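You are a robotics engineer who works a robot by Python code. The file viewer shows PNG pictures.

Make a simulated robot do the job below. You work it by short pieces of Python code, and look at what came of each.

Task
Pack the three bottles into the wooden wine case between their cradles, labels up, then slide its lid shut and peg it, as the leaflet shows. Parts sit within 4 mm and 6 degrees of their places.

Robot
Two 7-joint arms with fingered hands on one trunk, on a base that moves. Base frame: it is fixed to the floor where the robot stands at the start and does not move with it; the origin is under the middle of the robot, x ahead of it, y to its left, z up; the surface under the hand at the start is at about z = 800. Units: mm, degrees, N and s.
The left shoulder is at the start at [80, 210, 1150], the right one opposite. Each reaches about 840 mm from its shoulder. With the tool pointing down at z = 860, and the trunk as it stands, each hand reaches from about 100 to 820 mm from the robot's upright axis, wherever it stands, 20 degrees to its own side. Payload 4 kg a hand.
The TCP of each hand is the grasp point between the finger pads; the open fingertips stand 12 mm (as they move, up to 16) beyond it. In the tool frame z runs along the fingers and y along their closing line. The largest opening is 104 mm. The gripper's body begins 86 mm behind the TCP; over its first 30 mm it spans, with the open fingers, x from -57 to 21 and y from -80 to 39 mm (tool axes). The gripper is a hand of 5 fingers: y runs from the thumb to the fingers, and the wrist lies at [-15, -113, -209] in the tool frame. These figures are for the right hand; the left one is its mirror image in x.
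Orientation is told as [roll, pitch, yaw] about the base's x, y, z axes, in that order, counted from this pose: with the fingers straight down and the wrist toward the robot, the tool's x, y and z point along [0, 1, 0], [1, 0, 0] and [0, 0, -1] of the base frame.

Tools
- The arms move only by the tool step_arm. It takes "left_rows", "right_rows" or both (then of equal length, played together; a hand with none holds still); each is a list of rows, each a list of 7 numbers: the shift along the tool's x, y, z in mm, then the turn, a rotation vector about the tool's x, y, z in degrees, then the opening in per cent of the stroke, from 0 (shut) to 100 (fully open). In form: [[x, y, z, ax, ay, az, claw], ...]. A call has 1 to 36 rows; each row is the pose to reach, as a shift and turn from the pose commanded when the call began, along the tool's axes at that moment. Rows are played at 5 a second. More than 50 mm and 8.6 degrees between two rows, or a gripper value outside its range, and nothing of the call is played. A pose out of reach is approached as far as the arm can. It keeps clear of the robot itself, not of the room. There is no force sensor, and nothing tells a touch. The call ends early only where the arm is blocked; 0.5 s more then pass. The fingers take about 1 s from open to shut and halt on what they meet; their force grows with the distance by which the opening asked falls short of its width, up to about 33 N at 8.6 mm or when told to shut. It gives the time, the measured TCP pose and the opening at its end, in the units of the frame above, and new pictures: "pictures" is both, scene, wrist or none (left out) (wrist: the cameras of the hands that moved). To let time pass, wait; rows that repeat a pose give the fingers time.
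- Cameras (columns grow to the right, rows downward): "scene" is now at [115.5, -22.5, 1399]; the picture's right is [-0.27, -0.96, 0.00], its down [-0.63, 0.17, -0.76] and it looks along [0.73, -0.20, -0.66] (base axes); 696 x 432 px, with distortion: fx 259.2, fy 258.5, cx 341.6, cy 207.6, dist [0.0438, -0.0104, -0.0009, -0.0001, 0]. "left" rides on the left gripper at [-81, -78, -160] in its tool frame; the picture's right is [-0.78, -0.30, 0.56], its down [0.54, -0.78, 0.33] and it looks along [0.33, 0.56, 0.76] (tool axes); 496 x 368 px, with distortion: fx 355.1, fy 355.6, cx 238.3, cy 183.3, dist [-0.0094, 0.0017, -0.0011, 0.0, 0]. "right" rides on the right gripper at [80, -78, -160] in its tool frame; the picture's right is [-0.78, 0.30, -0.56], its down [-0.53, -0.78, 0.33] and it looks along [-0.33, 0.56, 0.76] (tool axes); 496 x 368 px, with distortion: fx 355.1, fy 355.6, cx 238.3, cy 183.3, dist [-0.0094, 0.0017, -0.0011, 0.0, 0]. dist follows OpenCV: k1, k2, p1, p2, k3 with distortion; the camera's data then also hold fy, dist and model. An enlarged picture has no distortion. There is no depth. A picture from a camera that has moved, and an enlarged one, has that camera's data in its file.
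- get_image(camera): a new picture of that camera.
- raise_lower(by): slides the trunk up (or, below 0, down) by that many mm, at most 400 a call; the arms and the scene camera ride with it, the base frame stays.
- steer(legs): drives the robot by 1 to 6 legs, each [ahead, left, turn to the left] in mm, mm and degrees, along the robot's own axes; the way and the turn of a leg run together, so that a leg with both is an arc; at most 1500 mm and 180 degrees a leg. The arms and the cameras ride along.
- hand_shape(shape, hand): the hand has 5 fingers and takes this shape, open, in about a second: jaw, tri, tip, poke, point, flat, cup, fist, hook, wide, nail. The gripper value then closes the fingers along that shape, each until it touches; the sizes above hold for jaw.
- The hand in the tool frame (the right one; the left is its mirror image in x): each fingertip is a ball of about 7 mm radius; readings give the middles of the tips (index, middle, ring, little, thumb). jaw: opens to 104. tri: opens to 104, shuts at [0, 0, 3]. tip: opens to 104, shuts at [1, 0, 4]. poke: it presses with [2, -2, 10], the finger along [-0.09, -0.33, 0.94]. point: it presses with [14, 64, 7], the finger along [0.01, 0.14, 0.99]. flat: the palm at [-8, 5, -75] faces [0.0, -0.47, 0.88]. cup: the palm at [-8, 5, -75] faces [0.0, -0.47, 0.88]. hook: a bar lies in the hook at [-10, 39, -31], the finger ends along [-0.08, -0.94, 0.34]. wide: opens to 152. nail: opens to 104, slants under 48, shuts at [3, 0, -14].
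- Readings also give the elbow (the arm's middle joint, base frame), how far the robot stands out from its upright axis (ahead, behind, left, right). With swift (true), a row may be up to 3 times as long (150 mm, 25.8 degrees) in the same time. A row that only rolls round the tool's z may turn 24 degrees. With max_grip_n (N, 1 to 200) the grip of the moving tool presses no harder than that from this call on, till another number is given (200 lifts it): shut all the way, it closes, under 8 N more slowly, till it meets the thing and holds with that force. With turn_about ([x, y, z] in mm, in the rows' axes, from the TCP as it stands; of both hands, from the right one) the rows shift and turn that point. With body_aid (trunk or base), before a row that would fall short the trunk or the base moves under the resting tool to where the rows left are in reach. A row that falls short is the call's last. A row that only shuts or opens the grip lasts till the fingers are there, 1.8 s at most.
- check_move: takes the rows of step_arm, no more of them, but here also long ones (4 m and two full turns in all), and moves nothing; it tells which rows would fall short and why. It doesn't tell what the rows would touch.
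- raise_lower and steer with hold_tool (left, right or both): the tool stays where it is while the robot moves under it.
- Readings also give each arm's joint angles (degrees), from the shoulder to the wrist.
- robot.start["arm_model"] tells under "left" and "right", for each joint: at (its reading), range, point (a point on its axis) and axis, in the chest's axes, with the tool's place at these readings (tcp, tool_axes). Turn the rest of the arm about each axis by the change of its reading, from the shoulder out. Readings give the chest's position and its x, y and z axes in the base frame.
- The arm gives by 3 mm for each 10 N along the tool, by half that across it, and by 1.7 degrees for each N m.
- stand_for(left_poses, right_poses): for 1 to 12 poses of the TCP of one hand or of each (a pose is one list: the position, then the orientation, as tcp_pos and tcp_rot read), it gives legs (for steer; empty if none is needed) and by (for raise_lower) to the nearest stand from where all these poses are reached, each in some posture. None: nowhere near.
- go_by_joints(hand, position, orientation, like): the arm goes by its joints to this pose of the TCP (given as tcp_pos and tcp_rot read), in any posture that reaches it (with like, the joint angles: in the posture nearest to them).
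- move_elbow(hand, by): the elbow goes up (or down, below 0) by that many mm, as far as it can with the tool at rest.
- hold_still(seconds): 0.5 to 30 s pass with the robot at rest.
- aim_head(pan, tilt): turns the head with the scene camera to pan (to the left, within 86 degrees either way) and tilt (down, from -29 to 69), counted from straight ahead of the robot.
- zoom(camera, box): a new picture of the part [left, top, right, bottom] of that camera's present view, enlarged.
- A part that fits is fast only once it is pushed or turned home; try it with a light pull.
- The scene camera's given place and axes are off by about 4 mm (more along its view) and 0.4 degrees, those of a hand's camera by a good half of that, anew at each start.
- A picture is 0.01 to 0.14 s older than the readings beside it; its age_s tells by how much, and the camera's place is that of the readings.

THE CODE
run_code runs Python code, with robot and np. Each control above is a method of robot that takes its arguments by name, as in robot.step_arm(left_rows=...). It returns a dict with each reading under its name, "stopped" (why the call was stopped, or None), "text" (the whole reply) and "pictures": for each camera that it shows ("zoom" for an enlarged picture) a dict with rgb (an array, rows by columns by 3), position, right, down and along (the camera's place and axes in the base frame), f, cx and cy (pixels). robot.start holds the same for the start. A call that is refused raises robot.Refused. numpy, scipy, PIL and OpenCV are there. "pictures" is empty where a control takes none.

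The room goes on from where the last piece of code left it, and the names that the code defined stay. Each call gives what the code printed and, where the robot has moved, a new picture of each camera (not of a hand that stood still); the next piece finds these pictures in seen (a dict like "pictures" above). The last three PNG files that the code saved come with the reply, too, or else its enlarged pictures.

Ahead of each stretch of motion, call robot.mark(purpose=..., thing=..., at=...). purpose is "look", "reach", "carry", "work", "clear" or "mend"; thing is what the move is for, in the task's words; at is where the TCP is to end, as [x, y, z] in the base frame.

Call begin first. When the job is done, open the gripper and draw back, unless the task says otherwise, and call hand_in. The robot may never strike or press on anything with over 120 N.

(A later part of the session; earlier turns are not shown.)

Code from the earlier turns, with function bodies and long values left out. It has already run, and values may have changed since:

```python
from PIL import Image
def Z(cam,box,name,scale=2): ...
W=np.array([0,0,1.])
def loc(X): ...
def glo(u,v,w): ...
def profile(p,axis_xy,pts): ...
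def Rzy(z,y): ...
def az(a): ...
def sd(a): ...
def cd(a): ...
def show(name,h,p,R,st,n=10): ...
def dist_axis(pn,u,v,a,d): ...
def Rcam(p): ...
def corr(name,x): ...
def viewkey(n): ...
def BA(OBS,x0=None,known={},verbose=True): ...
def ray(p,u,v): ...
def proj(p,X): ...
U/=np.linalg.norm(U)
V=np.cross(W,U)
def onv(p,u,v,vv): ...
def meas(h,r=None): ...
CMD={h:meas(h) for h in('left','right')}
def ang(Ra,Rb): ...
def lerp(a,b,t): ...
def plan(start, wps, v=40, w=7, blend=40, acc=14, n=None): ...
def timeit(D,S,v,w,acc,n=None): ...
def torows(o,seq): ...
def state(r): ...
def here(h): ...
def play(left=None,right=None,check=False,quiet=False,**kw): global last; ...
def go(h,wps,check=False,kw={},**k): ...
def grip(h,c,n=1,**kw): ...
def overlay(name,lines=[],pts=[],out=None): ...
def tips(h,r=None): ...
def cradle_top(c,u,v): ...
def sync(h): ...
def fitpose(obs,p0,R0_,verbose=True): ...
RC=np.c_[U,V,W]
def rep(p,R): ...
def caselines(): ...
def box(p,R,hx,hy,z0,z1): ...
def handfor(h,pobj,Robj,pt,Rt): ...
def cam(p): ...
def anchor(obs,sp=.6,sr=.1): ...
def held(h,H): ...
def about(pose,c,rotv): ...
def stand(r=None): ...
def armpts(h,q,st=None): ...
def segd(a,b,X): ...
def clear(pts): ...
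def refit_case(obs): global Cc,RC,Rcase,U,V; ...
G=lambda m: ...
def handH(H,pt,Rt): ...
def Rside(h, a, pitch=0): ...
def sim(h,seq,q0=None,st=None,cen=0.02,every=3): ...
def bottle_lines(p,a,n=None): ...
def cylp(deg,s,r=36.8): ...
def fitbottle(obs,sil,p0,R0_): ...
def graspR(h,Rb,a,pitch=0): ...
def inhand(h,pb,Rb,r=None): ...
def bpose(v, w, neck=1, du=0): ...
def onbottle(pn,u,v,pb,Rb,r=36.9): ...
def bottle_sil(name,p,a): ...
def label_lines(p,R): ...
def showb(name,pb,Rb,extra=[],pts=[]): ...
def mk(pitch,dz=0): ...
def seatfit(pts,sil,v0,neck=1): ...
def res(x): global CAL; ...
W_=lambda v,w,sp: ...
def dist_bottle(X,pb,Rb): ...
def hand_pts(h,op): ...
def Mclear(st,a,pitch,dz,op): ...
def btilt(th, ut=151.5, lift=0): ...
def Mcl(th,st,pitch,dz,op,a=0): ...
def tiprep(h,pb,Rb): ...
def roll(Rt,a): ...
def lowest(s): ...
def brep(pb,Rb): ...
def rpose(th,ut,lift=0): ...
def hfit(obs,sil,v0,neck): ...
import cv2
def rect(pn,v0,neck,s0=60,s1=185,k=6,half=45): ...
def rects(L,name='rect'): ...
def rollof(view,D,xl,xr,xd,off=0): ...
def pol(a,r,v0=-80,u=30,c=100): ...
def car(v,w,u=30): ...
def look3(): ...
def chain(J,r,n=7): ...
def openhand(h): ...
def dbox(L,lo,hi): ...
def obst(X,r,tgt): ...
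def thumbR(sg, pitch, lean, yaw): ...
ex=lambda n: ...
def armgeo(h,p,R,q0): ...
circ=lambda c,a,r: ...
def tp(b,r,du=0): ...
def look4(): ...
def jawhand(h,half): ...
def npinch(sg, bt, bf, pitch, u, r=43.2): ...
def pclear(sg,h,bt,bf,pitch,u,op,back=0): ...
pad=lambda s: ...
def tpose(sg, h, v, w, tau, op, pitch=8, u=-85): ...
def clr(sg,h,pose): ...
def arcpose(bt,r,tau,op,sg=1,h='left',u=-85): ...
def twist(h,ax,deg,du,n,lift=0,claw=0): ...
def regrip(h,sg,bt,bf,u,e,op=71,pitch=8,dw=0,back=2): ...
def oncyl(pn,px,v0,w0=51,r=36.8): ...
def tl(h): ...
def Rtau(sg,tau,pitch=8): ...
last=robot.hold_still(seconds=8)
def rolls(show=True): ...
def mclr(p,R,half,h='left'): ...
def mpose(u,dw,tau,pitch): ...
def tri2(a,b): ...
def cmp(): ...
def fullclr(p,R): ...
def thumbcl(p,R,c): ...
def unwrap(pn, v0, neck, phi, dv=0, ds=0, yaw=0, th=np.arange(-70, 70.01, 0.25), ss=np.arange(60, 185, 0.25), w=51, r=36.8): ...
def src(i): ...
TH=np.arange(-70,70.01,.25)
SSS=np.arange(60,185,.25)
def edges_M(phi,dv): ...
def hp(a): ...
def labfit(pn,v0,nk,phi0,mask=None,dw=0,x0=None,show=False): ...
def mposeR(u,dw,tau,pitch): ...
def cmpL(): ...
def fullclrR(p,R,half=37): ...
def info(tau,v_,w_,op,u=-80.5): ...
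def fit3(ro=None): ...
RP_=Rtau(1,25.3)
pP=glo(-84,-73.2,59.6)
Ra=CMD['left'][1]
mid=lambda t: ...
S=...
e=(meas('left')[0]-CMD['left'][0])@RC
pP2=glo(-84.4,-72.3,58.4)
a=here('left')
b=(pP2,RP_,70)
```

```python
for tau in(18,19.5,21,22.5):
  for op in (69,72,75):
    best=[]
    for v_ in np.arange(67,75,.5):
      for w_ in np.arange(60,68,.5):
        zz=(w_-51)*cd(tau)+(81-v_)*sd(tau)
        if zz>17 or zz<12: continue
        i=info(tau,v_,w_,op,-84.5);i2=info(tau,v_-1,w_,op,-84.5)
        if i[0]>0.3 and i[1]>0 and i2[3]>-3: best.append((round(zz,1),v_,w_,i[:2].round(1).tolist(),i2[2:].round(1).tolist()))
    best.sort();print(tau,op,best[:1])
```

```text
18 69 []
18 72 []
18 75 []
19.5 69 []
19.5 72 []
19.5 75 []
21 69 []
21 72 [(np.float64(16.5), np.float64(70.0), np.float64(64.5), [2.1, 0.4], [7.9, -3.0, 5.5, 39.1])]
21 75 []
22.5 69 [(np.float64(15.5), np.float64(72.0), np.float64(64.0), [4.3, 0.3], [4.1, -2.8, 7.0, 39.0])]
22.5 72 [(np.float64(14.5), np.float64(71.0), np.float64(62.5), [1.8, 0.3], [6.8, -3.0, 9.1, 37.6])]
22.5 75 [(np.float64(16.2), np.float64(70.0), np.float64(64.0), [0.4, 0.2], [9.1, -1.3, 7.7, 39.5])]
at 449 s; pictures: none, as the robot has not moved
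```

```python
Z('scene',[305,135,350,195],'s2');Z('scene',[335,120,380,180],'s3')
a=unwrap('s2',80,1,2.9,dv=.3)[::-1,::-1];b=unwrap('s3',0,-1,3.4,dv=.2,ds=.7)[::-1,::-1]
im=np.hstack([a,b]).clip(0,255);im=(255*(im/255)**.6).astype('uint8');im[:,280::561]=(0,255,0);Image.fromarray(im).save('unw.png')
print('M',labfit('s3',0,-1,3.4,mask=(SSS<112)[:,None]&np.ones((1,len(TH)),bool),x0=[3.4,.2,.7,.78]))
```

```text
M (array([4.18, 0.31, 0.73, 0.82]), 0.053)
at 449 s; pictures: s2.png, s3.png, unw.png
```

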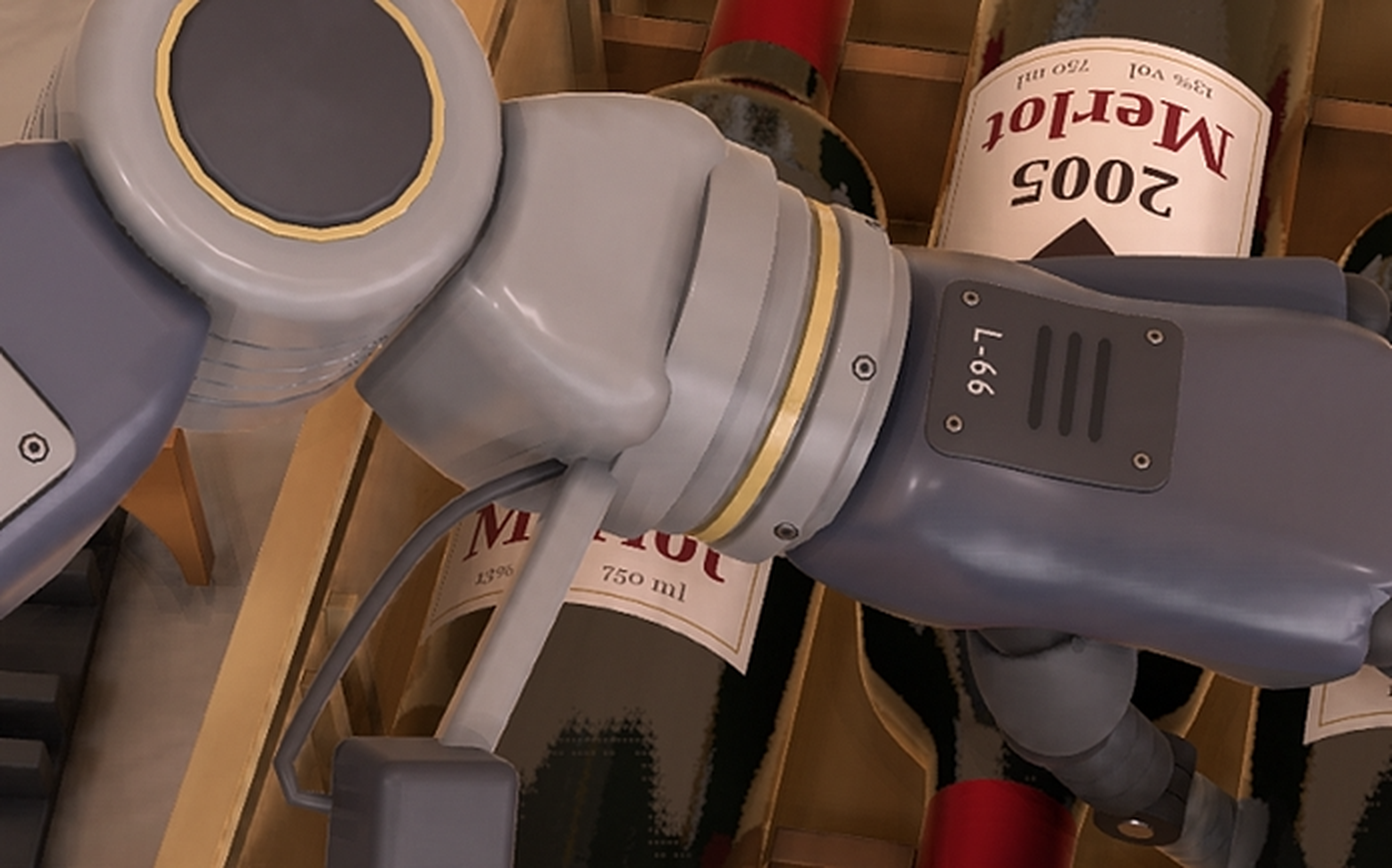

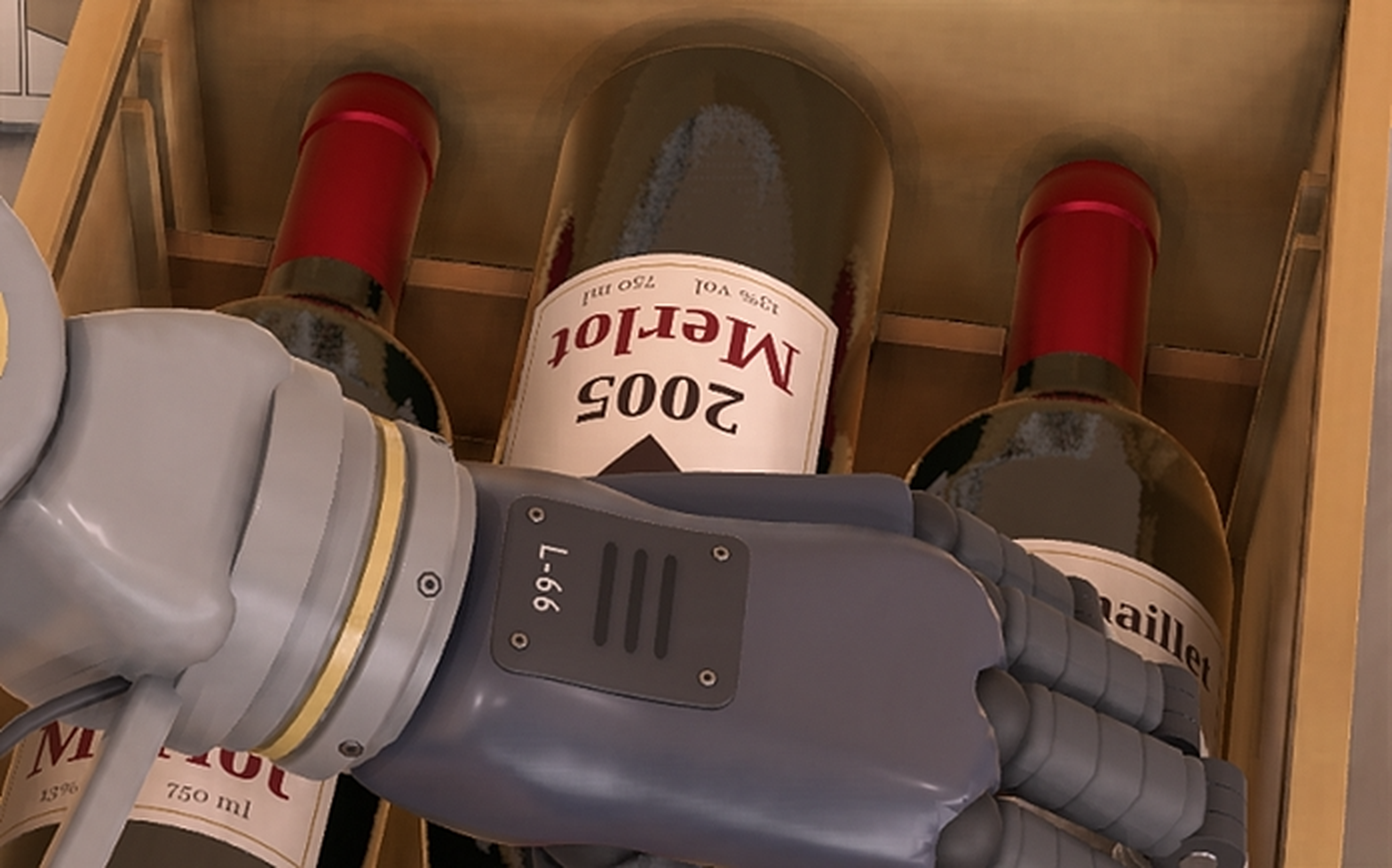

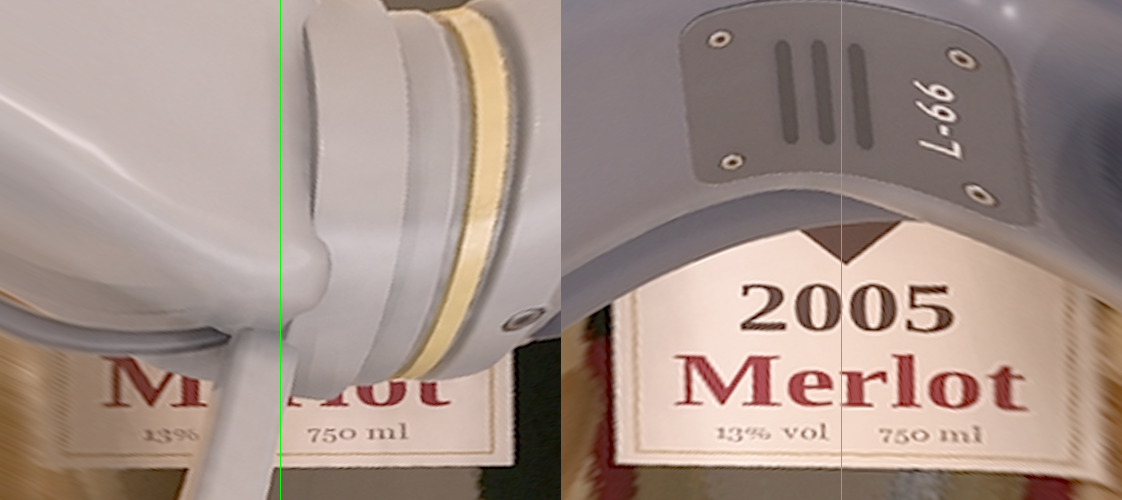

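```python
pa,Ra=CMD['left'];pa=pa-W*4.5
RP_=Rtau(1,21.3);pP2=glo(-84.2,-68.9,61.8);a=(pa,Ra,71);b=(pP2,RP_,71)
play(left=[(pa,Ra,0),a,lerp(a,b,.3),lerp(a,b,.8),b]+[(pP2,RP_,0)]*4,quiet=True);state(last);tl('left');print(np.array(last['left_fingertips']).round(1));print((meas('left')[0]-CMD['left'][0])@RC)
Z('scene',[310,140,410,230],'s0');Z('left',[180,130,420,368],'l0');rects([('s1',-80,1),('s0',-80,1)],'rect1')
```

```text
!! ["left joints allow a turn about the tool's z of: [120.0, -220.0]"]
left p [ 609.9 -230.3  863.9] loc [-82.96 -70.71  63.4 ] rpy [8.0, -21.6, -102.8] w 52.6 | err [ 0.8  -2.04  1.6 ] [-0.29, 0.07, 0.1] 
   q [34.4, 48.6, -73.9, 73.3, 97.9, -56.9, -75.0] elb [433.2, 176.4, 1000.2]
right p [ 595.9 -396.4  962.7] loc [ -59.52 -235.74  162.2 ] rpy [-4.1, -16.0, 77.1] w 74.3 | err [ 0.31 -0.83 -2.8 ] [-0.02, -0.09, -0.02] 
   q [47.4, 67.9, -70.7, 67.1, 112.4, -80.5, -77.6] elb [260.3, -582.0, 1085.8]
t 453.5 stopped None chest [113.3, -110.5, 1202.7]
[ -88.5 -111.1   74. ] r 38.6 ang from inner 143.5
[ -72.  -110.5   76.1] r 39.5 ang from inner 140.5
[ -56.1 -104.9   80.7] r 38.7 ang from inner 130.0
[-42.8 -96.4  92.9] r 45.0 ang from inner 111.4
[-82.1 -40.   48.1] r 40.1 ang from inner -4.1
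[[ -6.3  41.4   4.2]
 [ 10.4  41.7   4.3]
 [ 27.   38.2   0.3]
 [ 42.2  34.8 -12.2]
 [  0.5 -34.2   3. ]]
[ 1.24 -1.81  1.6 ]
s1 -80 view 2.3 D 583
s0 -80 view 2.3 D 583
at 454 s; pictures: scene, left, s0.png, l0.png, rect1.png
```

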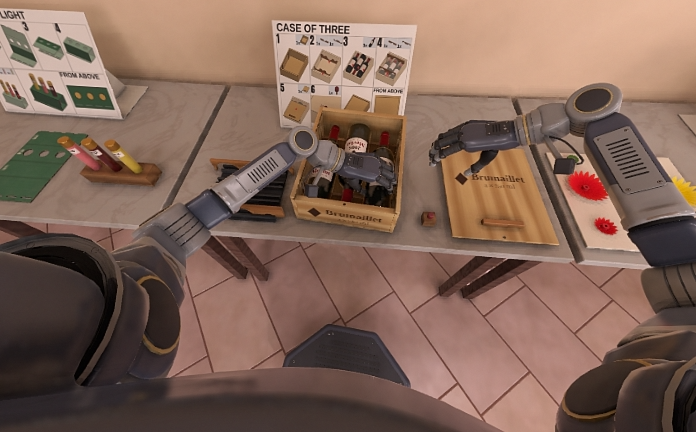

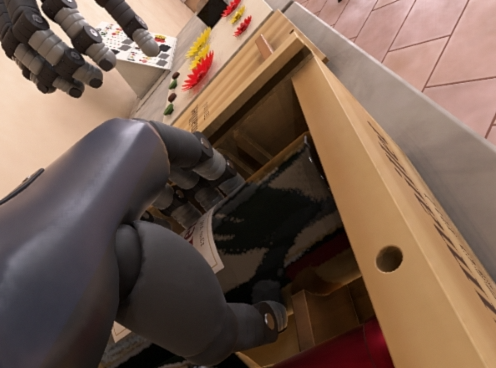

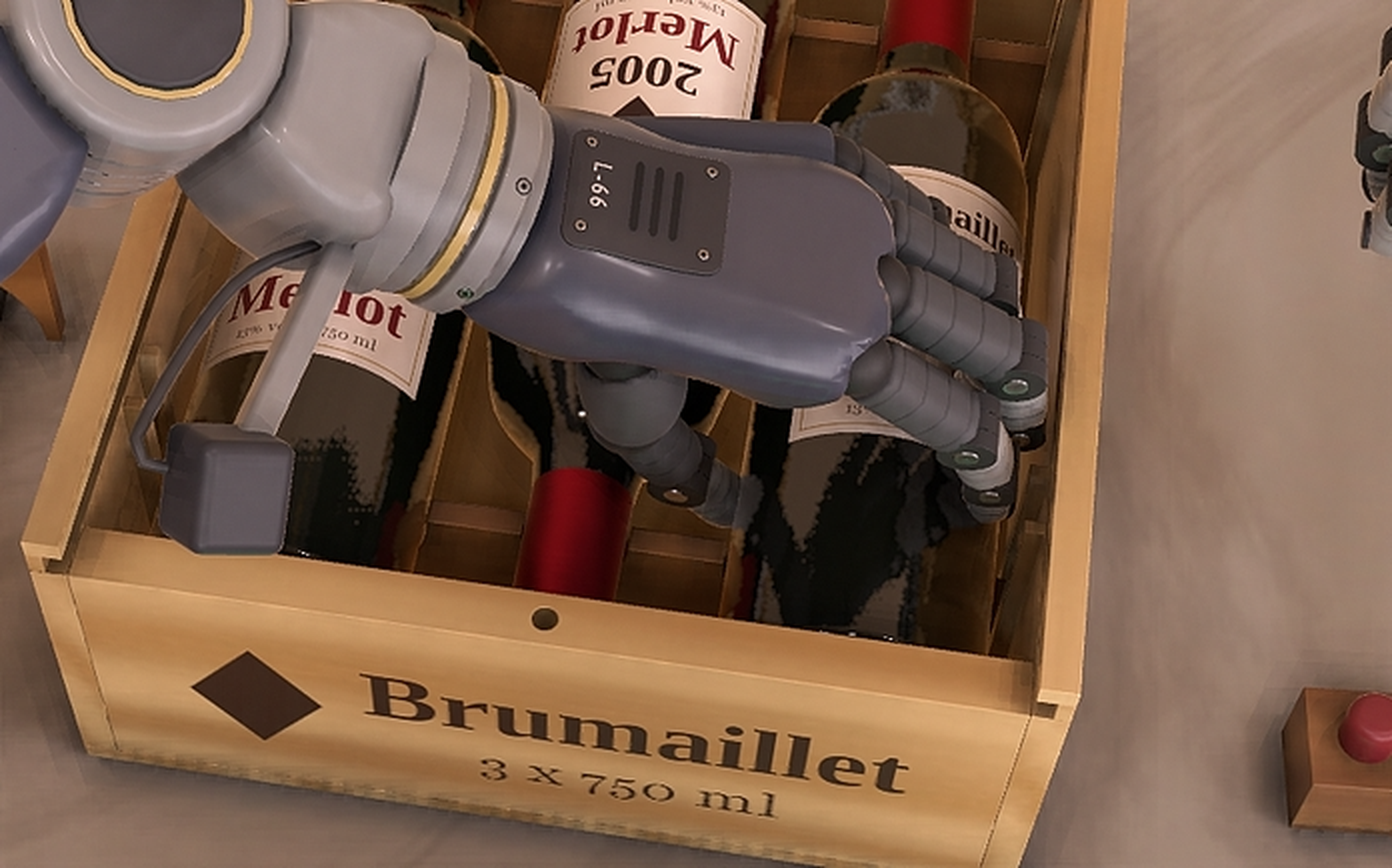

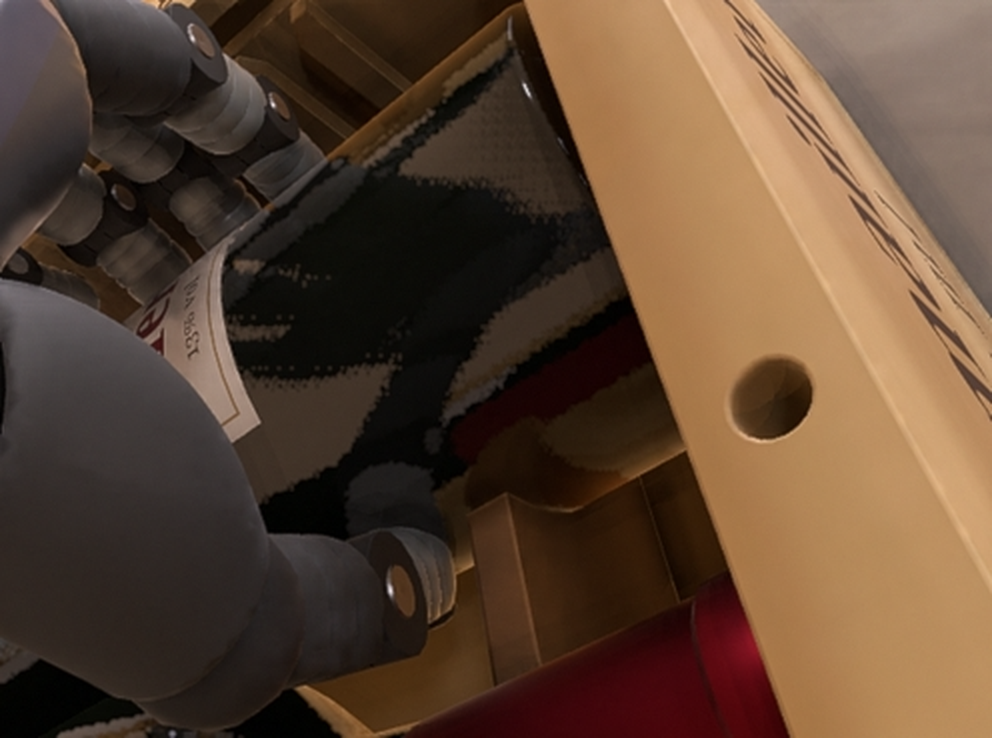

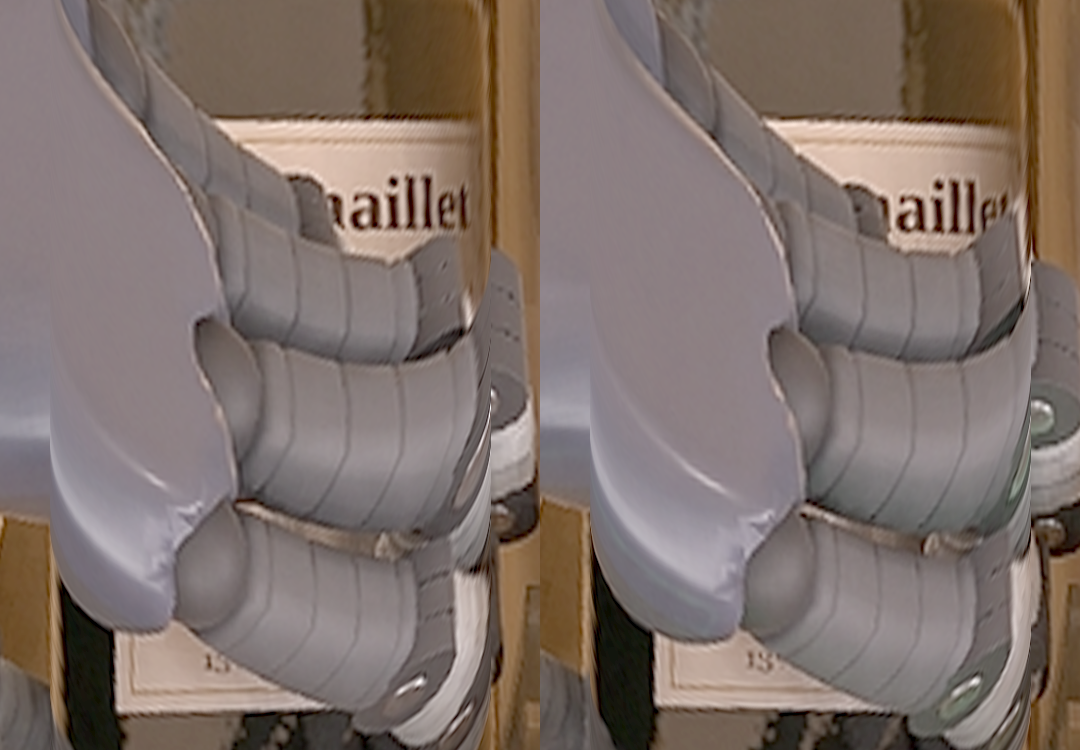

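```python
play(left=[(pP2+V*a+W*b-U*.6,RP_,0) for a,b in((.6,2),(1.0,5),(1.0,8.3),(.8,11))],quiet=True);state(last);tl('left');print(np.array(last['left_fingertips']).round(1));print((meas('left')[0]-CMD['left'][0])@RC);cmp()
```

```text
!! ["left joints allow a turn about the tool's z of: [120.0, -210.0]"]
left p [ 609.8 -229.8  868.8] loc [-83.17 -70.24  68.3 ] rpy [7.9, -21.0, -102.8] w 49.3 | err [ 1.11 -2.45 -4.5 ] [0.31, 0.02, 0.07] 
   q [34.5, 49.3, -73.8, 74.4, 97.2, -57.2, -73.2] elb [438.2, 176.1, 1007.2]
right p [ 596.6 -396.9  962.5] loc [ -58.72 -236.07  162.  ] rpy [-3.9, -16.0, 77.0] w 74.3 | err [ 1.01 -1.33 -3.  ] [0.02, 0.09, -0.07] 
   q [47.5, 67.9, -70.7, 67.4, 112.4, -80.5, -77.4] elb [260.8, -582.9, 1083.8]
t 454.7 stopped None chest [115.7, -112.8, 1203.3]
[ -89.2 -108.    77.7] r 38.7 ang from inner 136.4
[ -71.1 -106.5   79.6] r 39.0 ang from inner 132.8
[ -56.1 -101.6   83.9] r 39.4 ang from inner 123.2
[-43.  -96.3  97.5] r 49.2 ang from inner 109.3
[-84.  -39.7  53.2] r 40.3 ang from inner 3.2
[[ -6.7  38.6   3.9]
 [ 11.6  37.9   4.1]
 [ 27.2  34.9   0.4]
 [ 42.2  34.8 -12.2]
 [ -1.2 -33.9   3. ]]
[ 1.63 -2.14 -4.5 ]
s0 -80 view 2.3 D 583
s1 -80 view 2.3 D 583
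at 455 s; pictures: scene, left, cmp.png, rect1.png, l0.png
```

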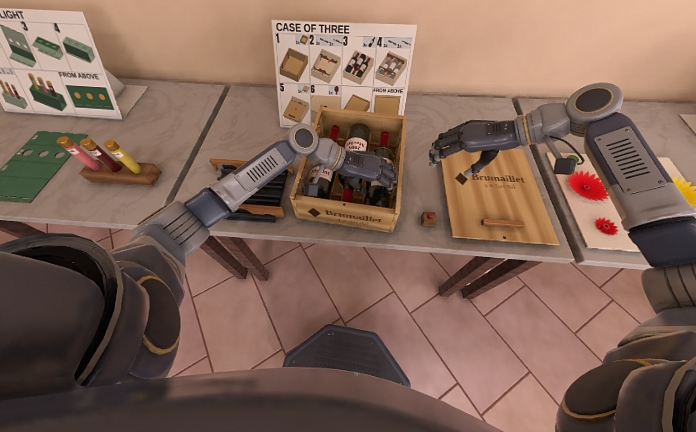

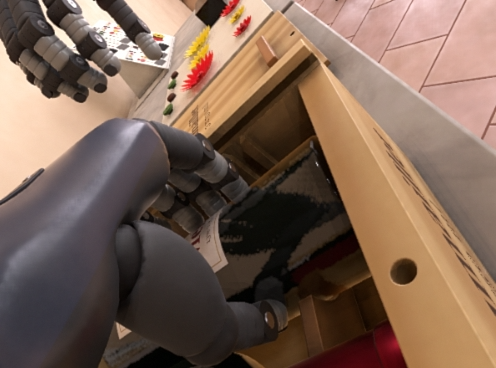

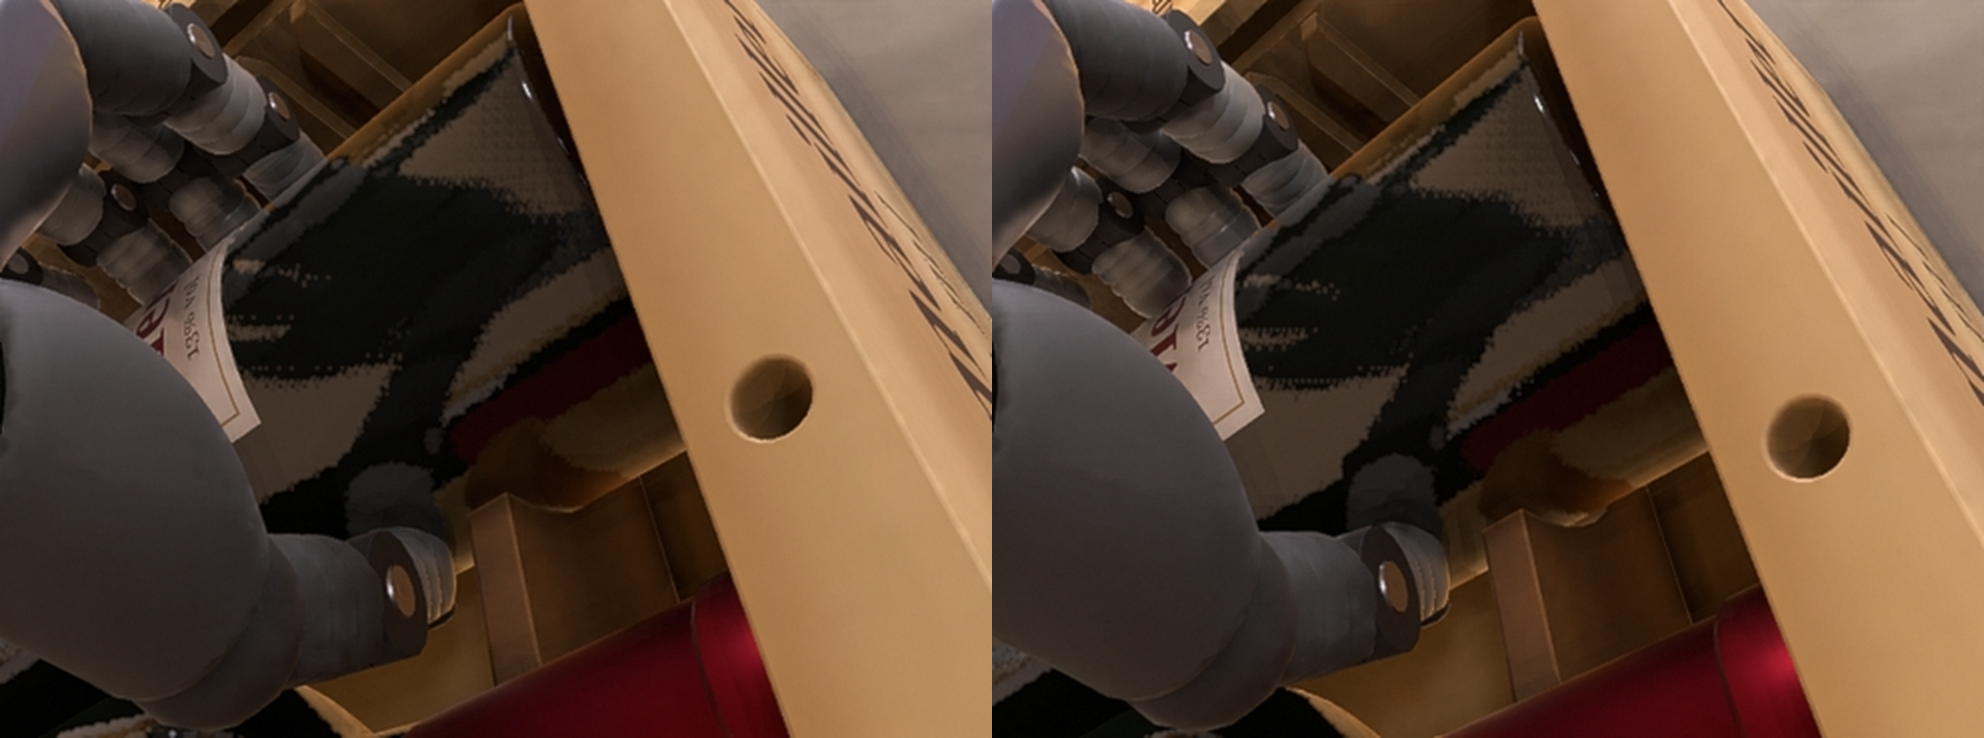

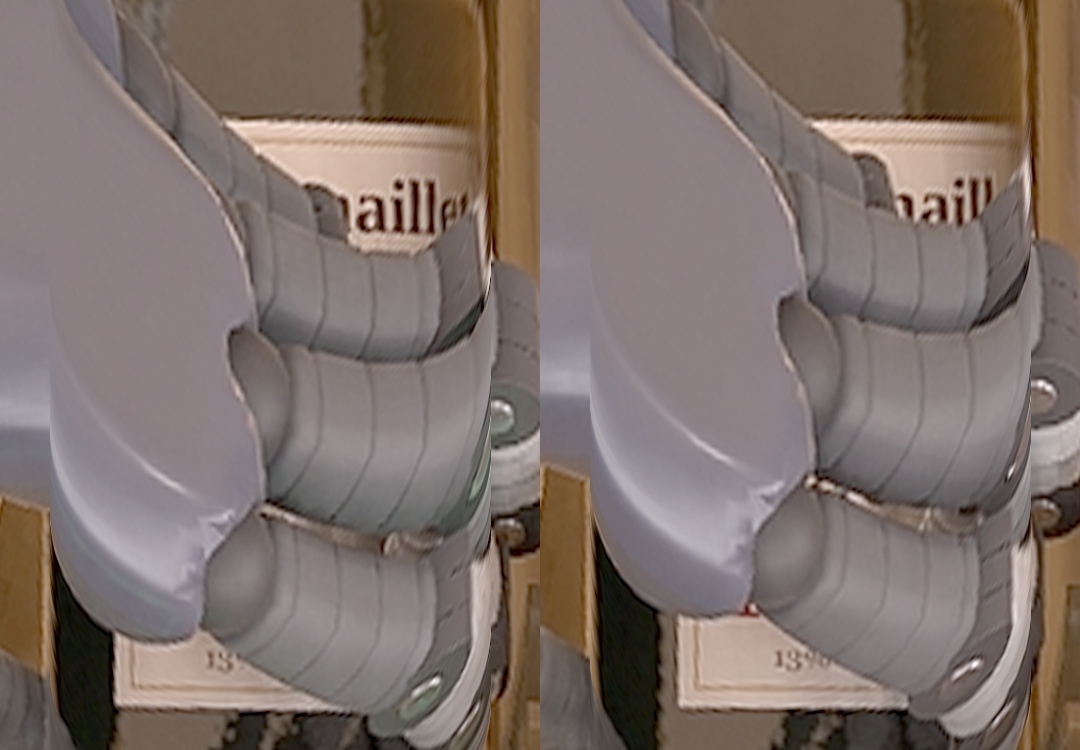

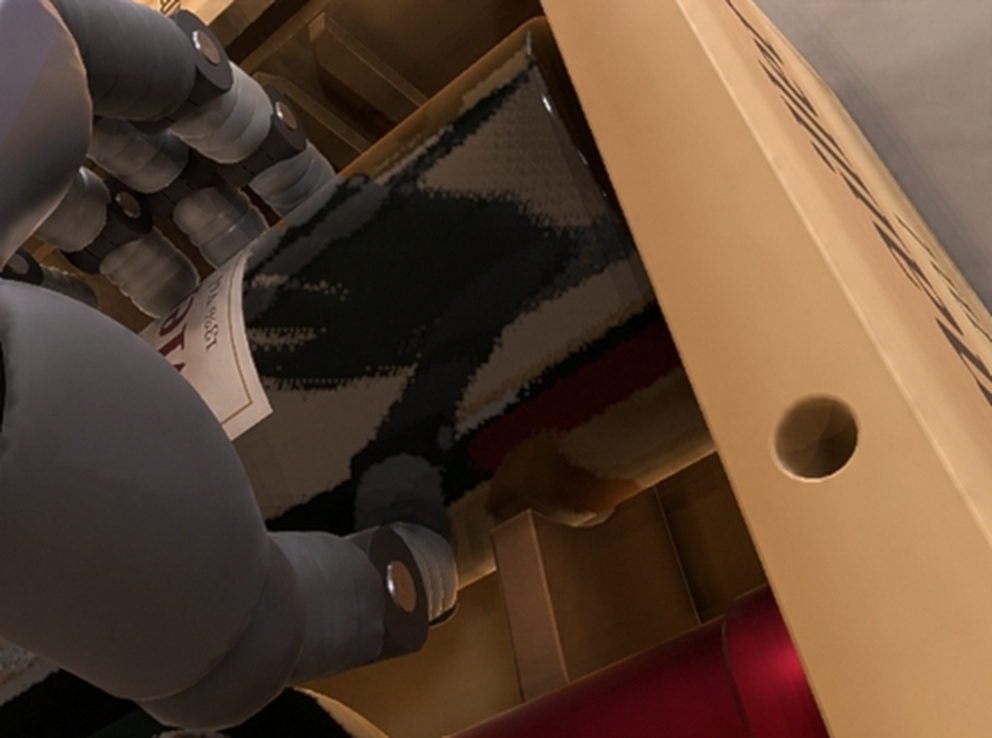

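```python
def partfit():
    Z('scene',[305,135,350,195],'s2');Z('scene',[335,120,380,180],'s3')
    out=[]
    for pn,v0,nk,ph,x0 in(('s2',80,1,4,[4,.5,0,.4]),('s3',0,-1,4.5,[4.5,.3,.7,.7])):
        a=unwrap(pn,v0,nk,x0[0],dv=x0[1],ds=x0[2]);lab=(a[...,0]-a[...,2]>0.13*a[...,0])&(a.mean(2)>105)
        lab=cv2.morphologyEx(lab.astype('uint8'),cv2.MORPH_CLOSE,np.ones((25,25),'uint8'));lab=cv2.erode(lab,np.ones((17,17),'uint8')).astype(bool)
        out.append((labfit(pn,v0,nk,ph,mask=lab&(SSS<118)[:,None],x0=x0),int(lab.sum())))
    print(last['time'],out)
partfit()
a=unwrap('s2',80,1,2.9,dv=.3)[::-1,::-1];b=unwrap('s3',0,-1,3.4,dv=.2,ds=.7)[::-1,::-1]
im=np.hstack([a,b]).clip(0,255);im=(255*(im/255)**.6).astype('uint8');im[:,280::561]=(0,255,0);Image.fromarray(im).save('unw.png')
print('M',labfit('s3',0,-1,4.4,mask=(SSS<112)[:,None]&np.ones((1,len(TH)),bool),x0=[4.4,.4,.7,.6]))
```

```text
454.7 [((array([3.7 , 1.3 , 0.12, 0.07]), 0.21), 135373), ((array([5.28, 1.21, 0.68, 0.31]), 0.053), 98522)]
M (array([5.27, 1.21, 0.68, 0.32]), 0.066)
at 455 s; pictures: s2.png, s3.png, unw.png
```

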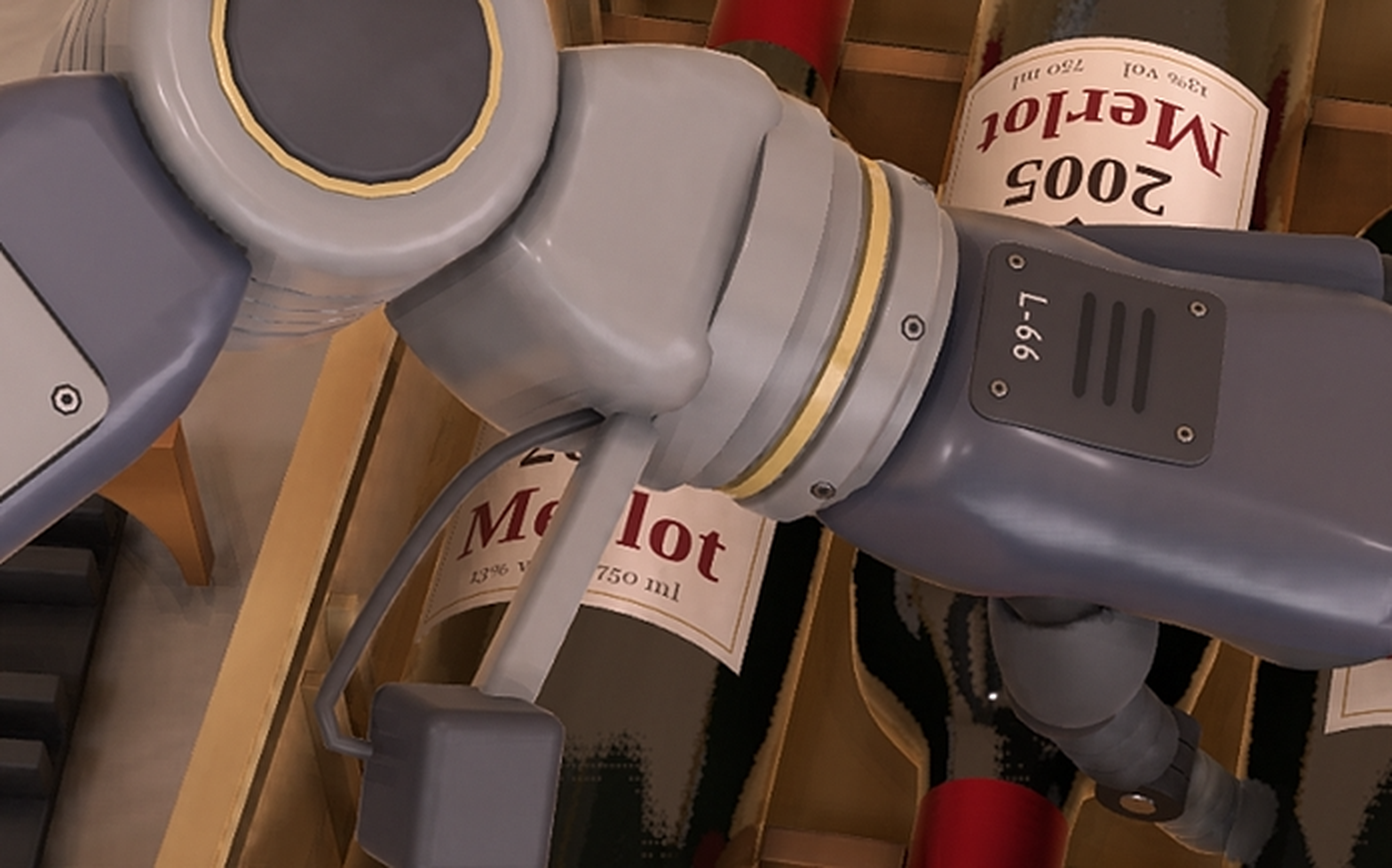

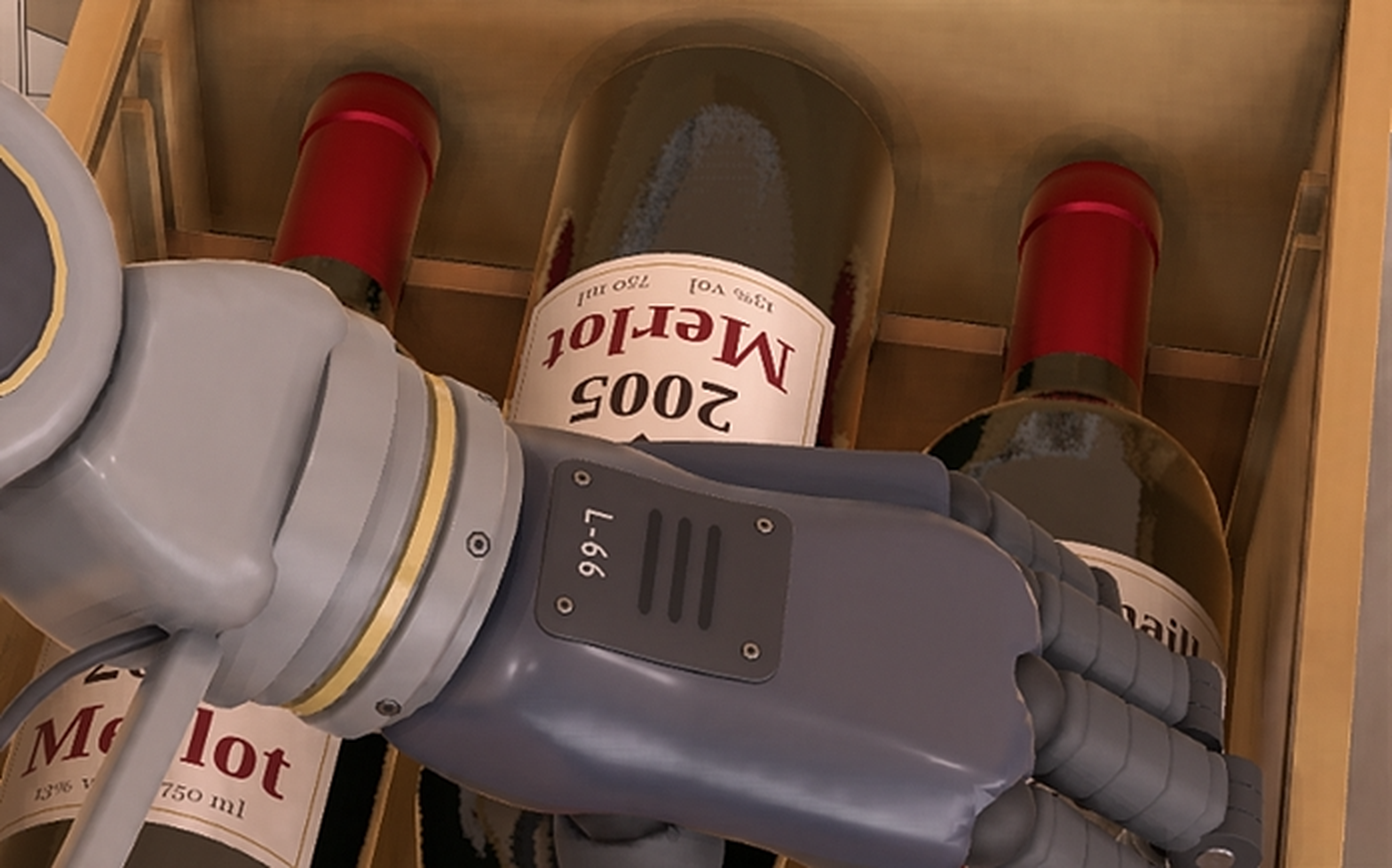

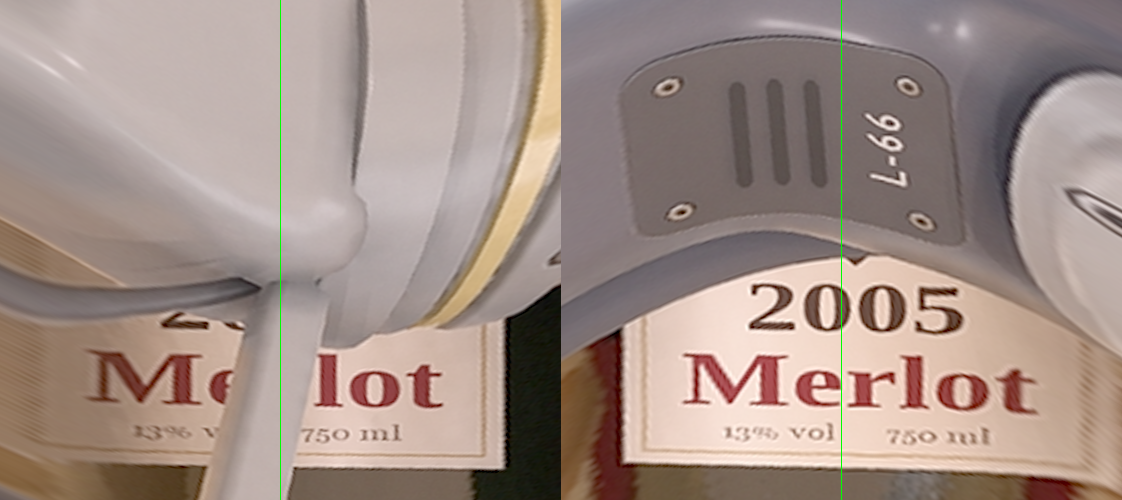

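```python
pa,Ra=CMD['left'];rows=[(pa+W*2.2+V*.4,Ra,0),(pa+W*4+V*.7,Ra,0)]
for t in(.2,.55,.87,1):
    p,R=about((pa,Ra),glo(0,-78,57),-U*6*t);rows.append((p+W*4.3+V*.7,R,0))
play(left=rows,quiet=True);state(last);tl('left');print(np.array(last['left_fingertips']).round(1));print((meas('left')[0]-CMD['left'][0])@RC);cmp()
```

```text
!! ["left joints allow a turn about the tool's z of: [120.0, -220.0]"]
left p [ 611.6 -227.8  887.6] loc [-81.87 -67.89  87.1 ] rpy [8.1, -28.3, -102.4] w 28.1 | err [ 2.39 -2.69 11.12] [-1.0, 0.13, 0.55] 
   q [36.5, 46.9, -71.2, 73.1, 103.9, -58.3, -79.7] elb [425.3, 177.3, 993.7]
right p [ 596.5 -398.8  963.4] loc [ -58.4  -237.95  162.9 ] rpy [-4.0, -16.1, 76.9] w 74.3 | err [ 0.91 -3.23 -2.1 ] [0.1, -0.02, -0.2] 
   q [47.3, 67.8, -70.7, 66.9, 112.3, -80.4, -77.8] elb [262.3, -580.6, 1087.0]
t 456.3 stopped None chest [111.1, -112.2, 1205.0]
[-86.2 -82.4  93.1] r 42.1 ang from inner 93.3
[-70.5 -85.8  97.2] r 46.6 ang from inner 97.1
[-55.5 -88.3 102.9] r 52.6 ang from inner 99.1
[-41.2 -82.8 116.3] r 65.4 ang from inner 92.5
[-84.7 -69.1  95.4] r 45.7 ang from inner 76.2
[[ -4.6  15.6   1. ]
 [ 11.1  20.6   1.2]
 [ 26.5  25.7  -0.4]
 [ 42.7  27.3 -12.6]
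 [ -1.9   5.   -7.1]]
[ 2.93 -2.09 11.12]
s0 -80 view 2.3 D 583
s1 -80 view 2.2 D 584
at 456 s; pictures: scene, left, cmp.png, rect1.png, l0.png
```

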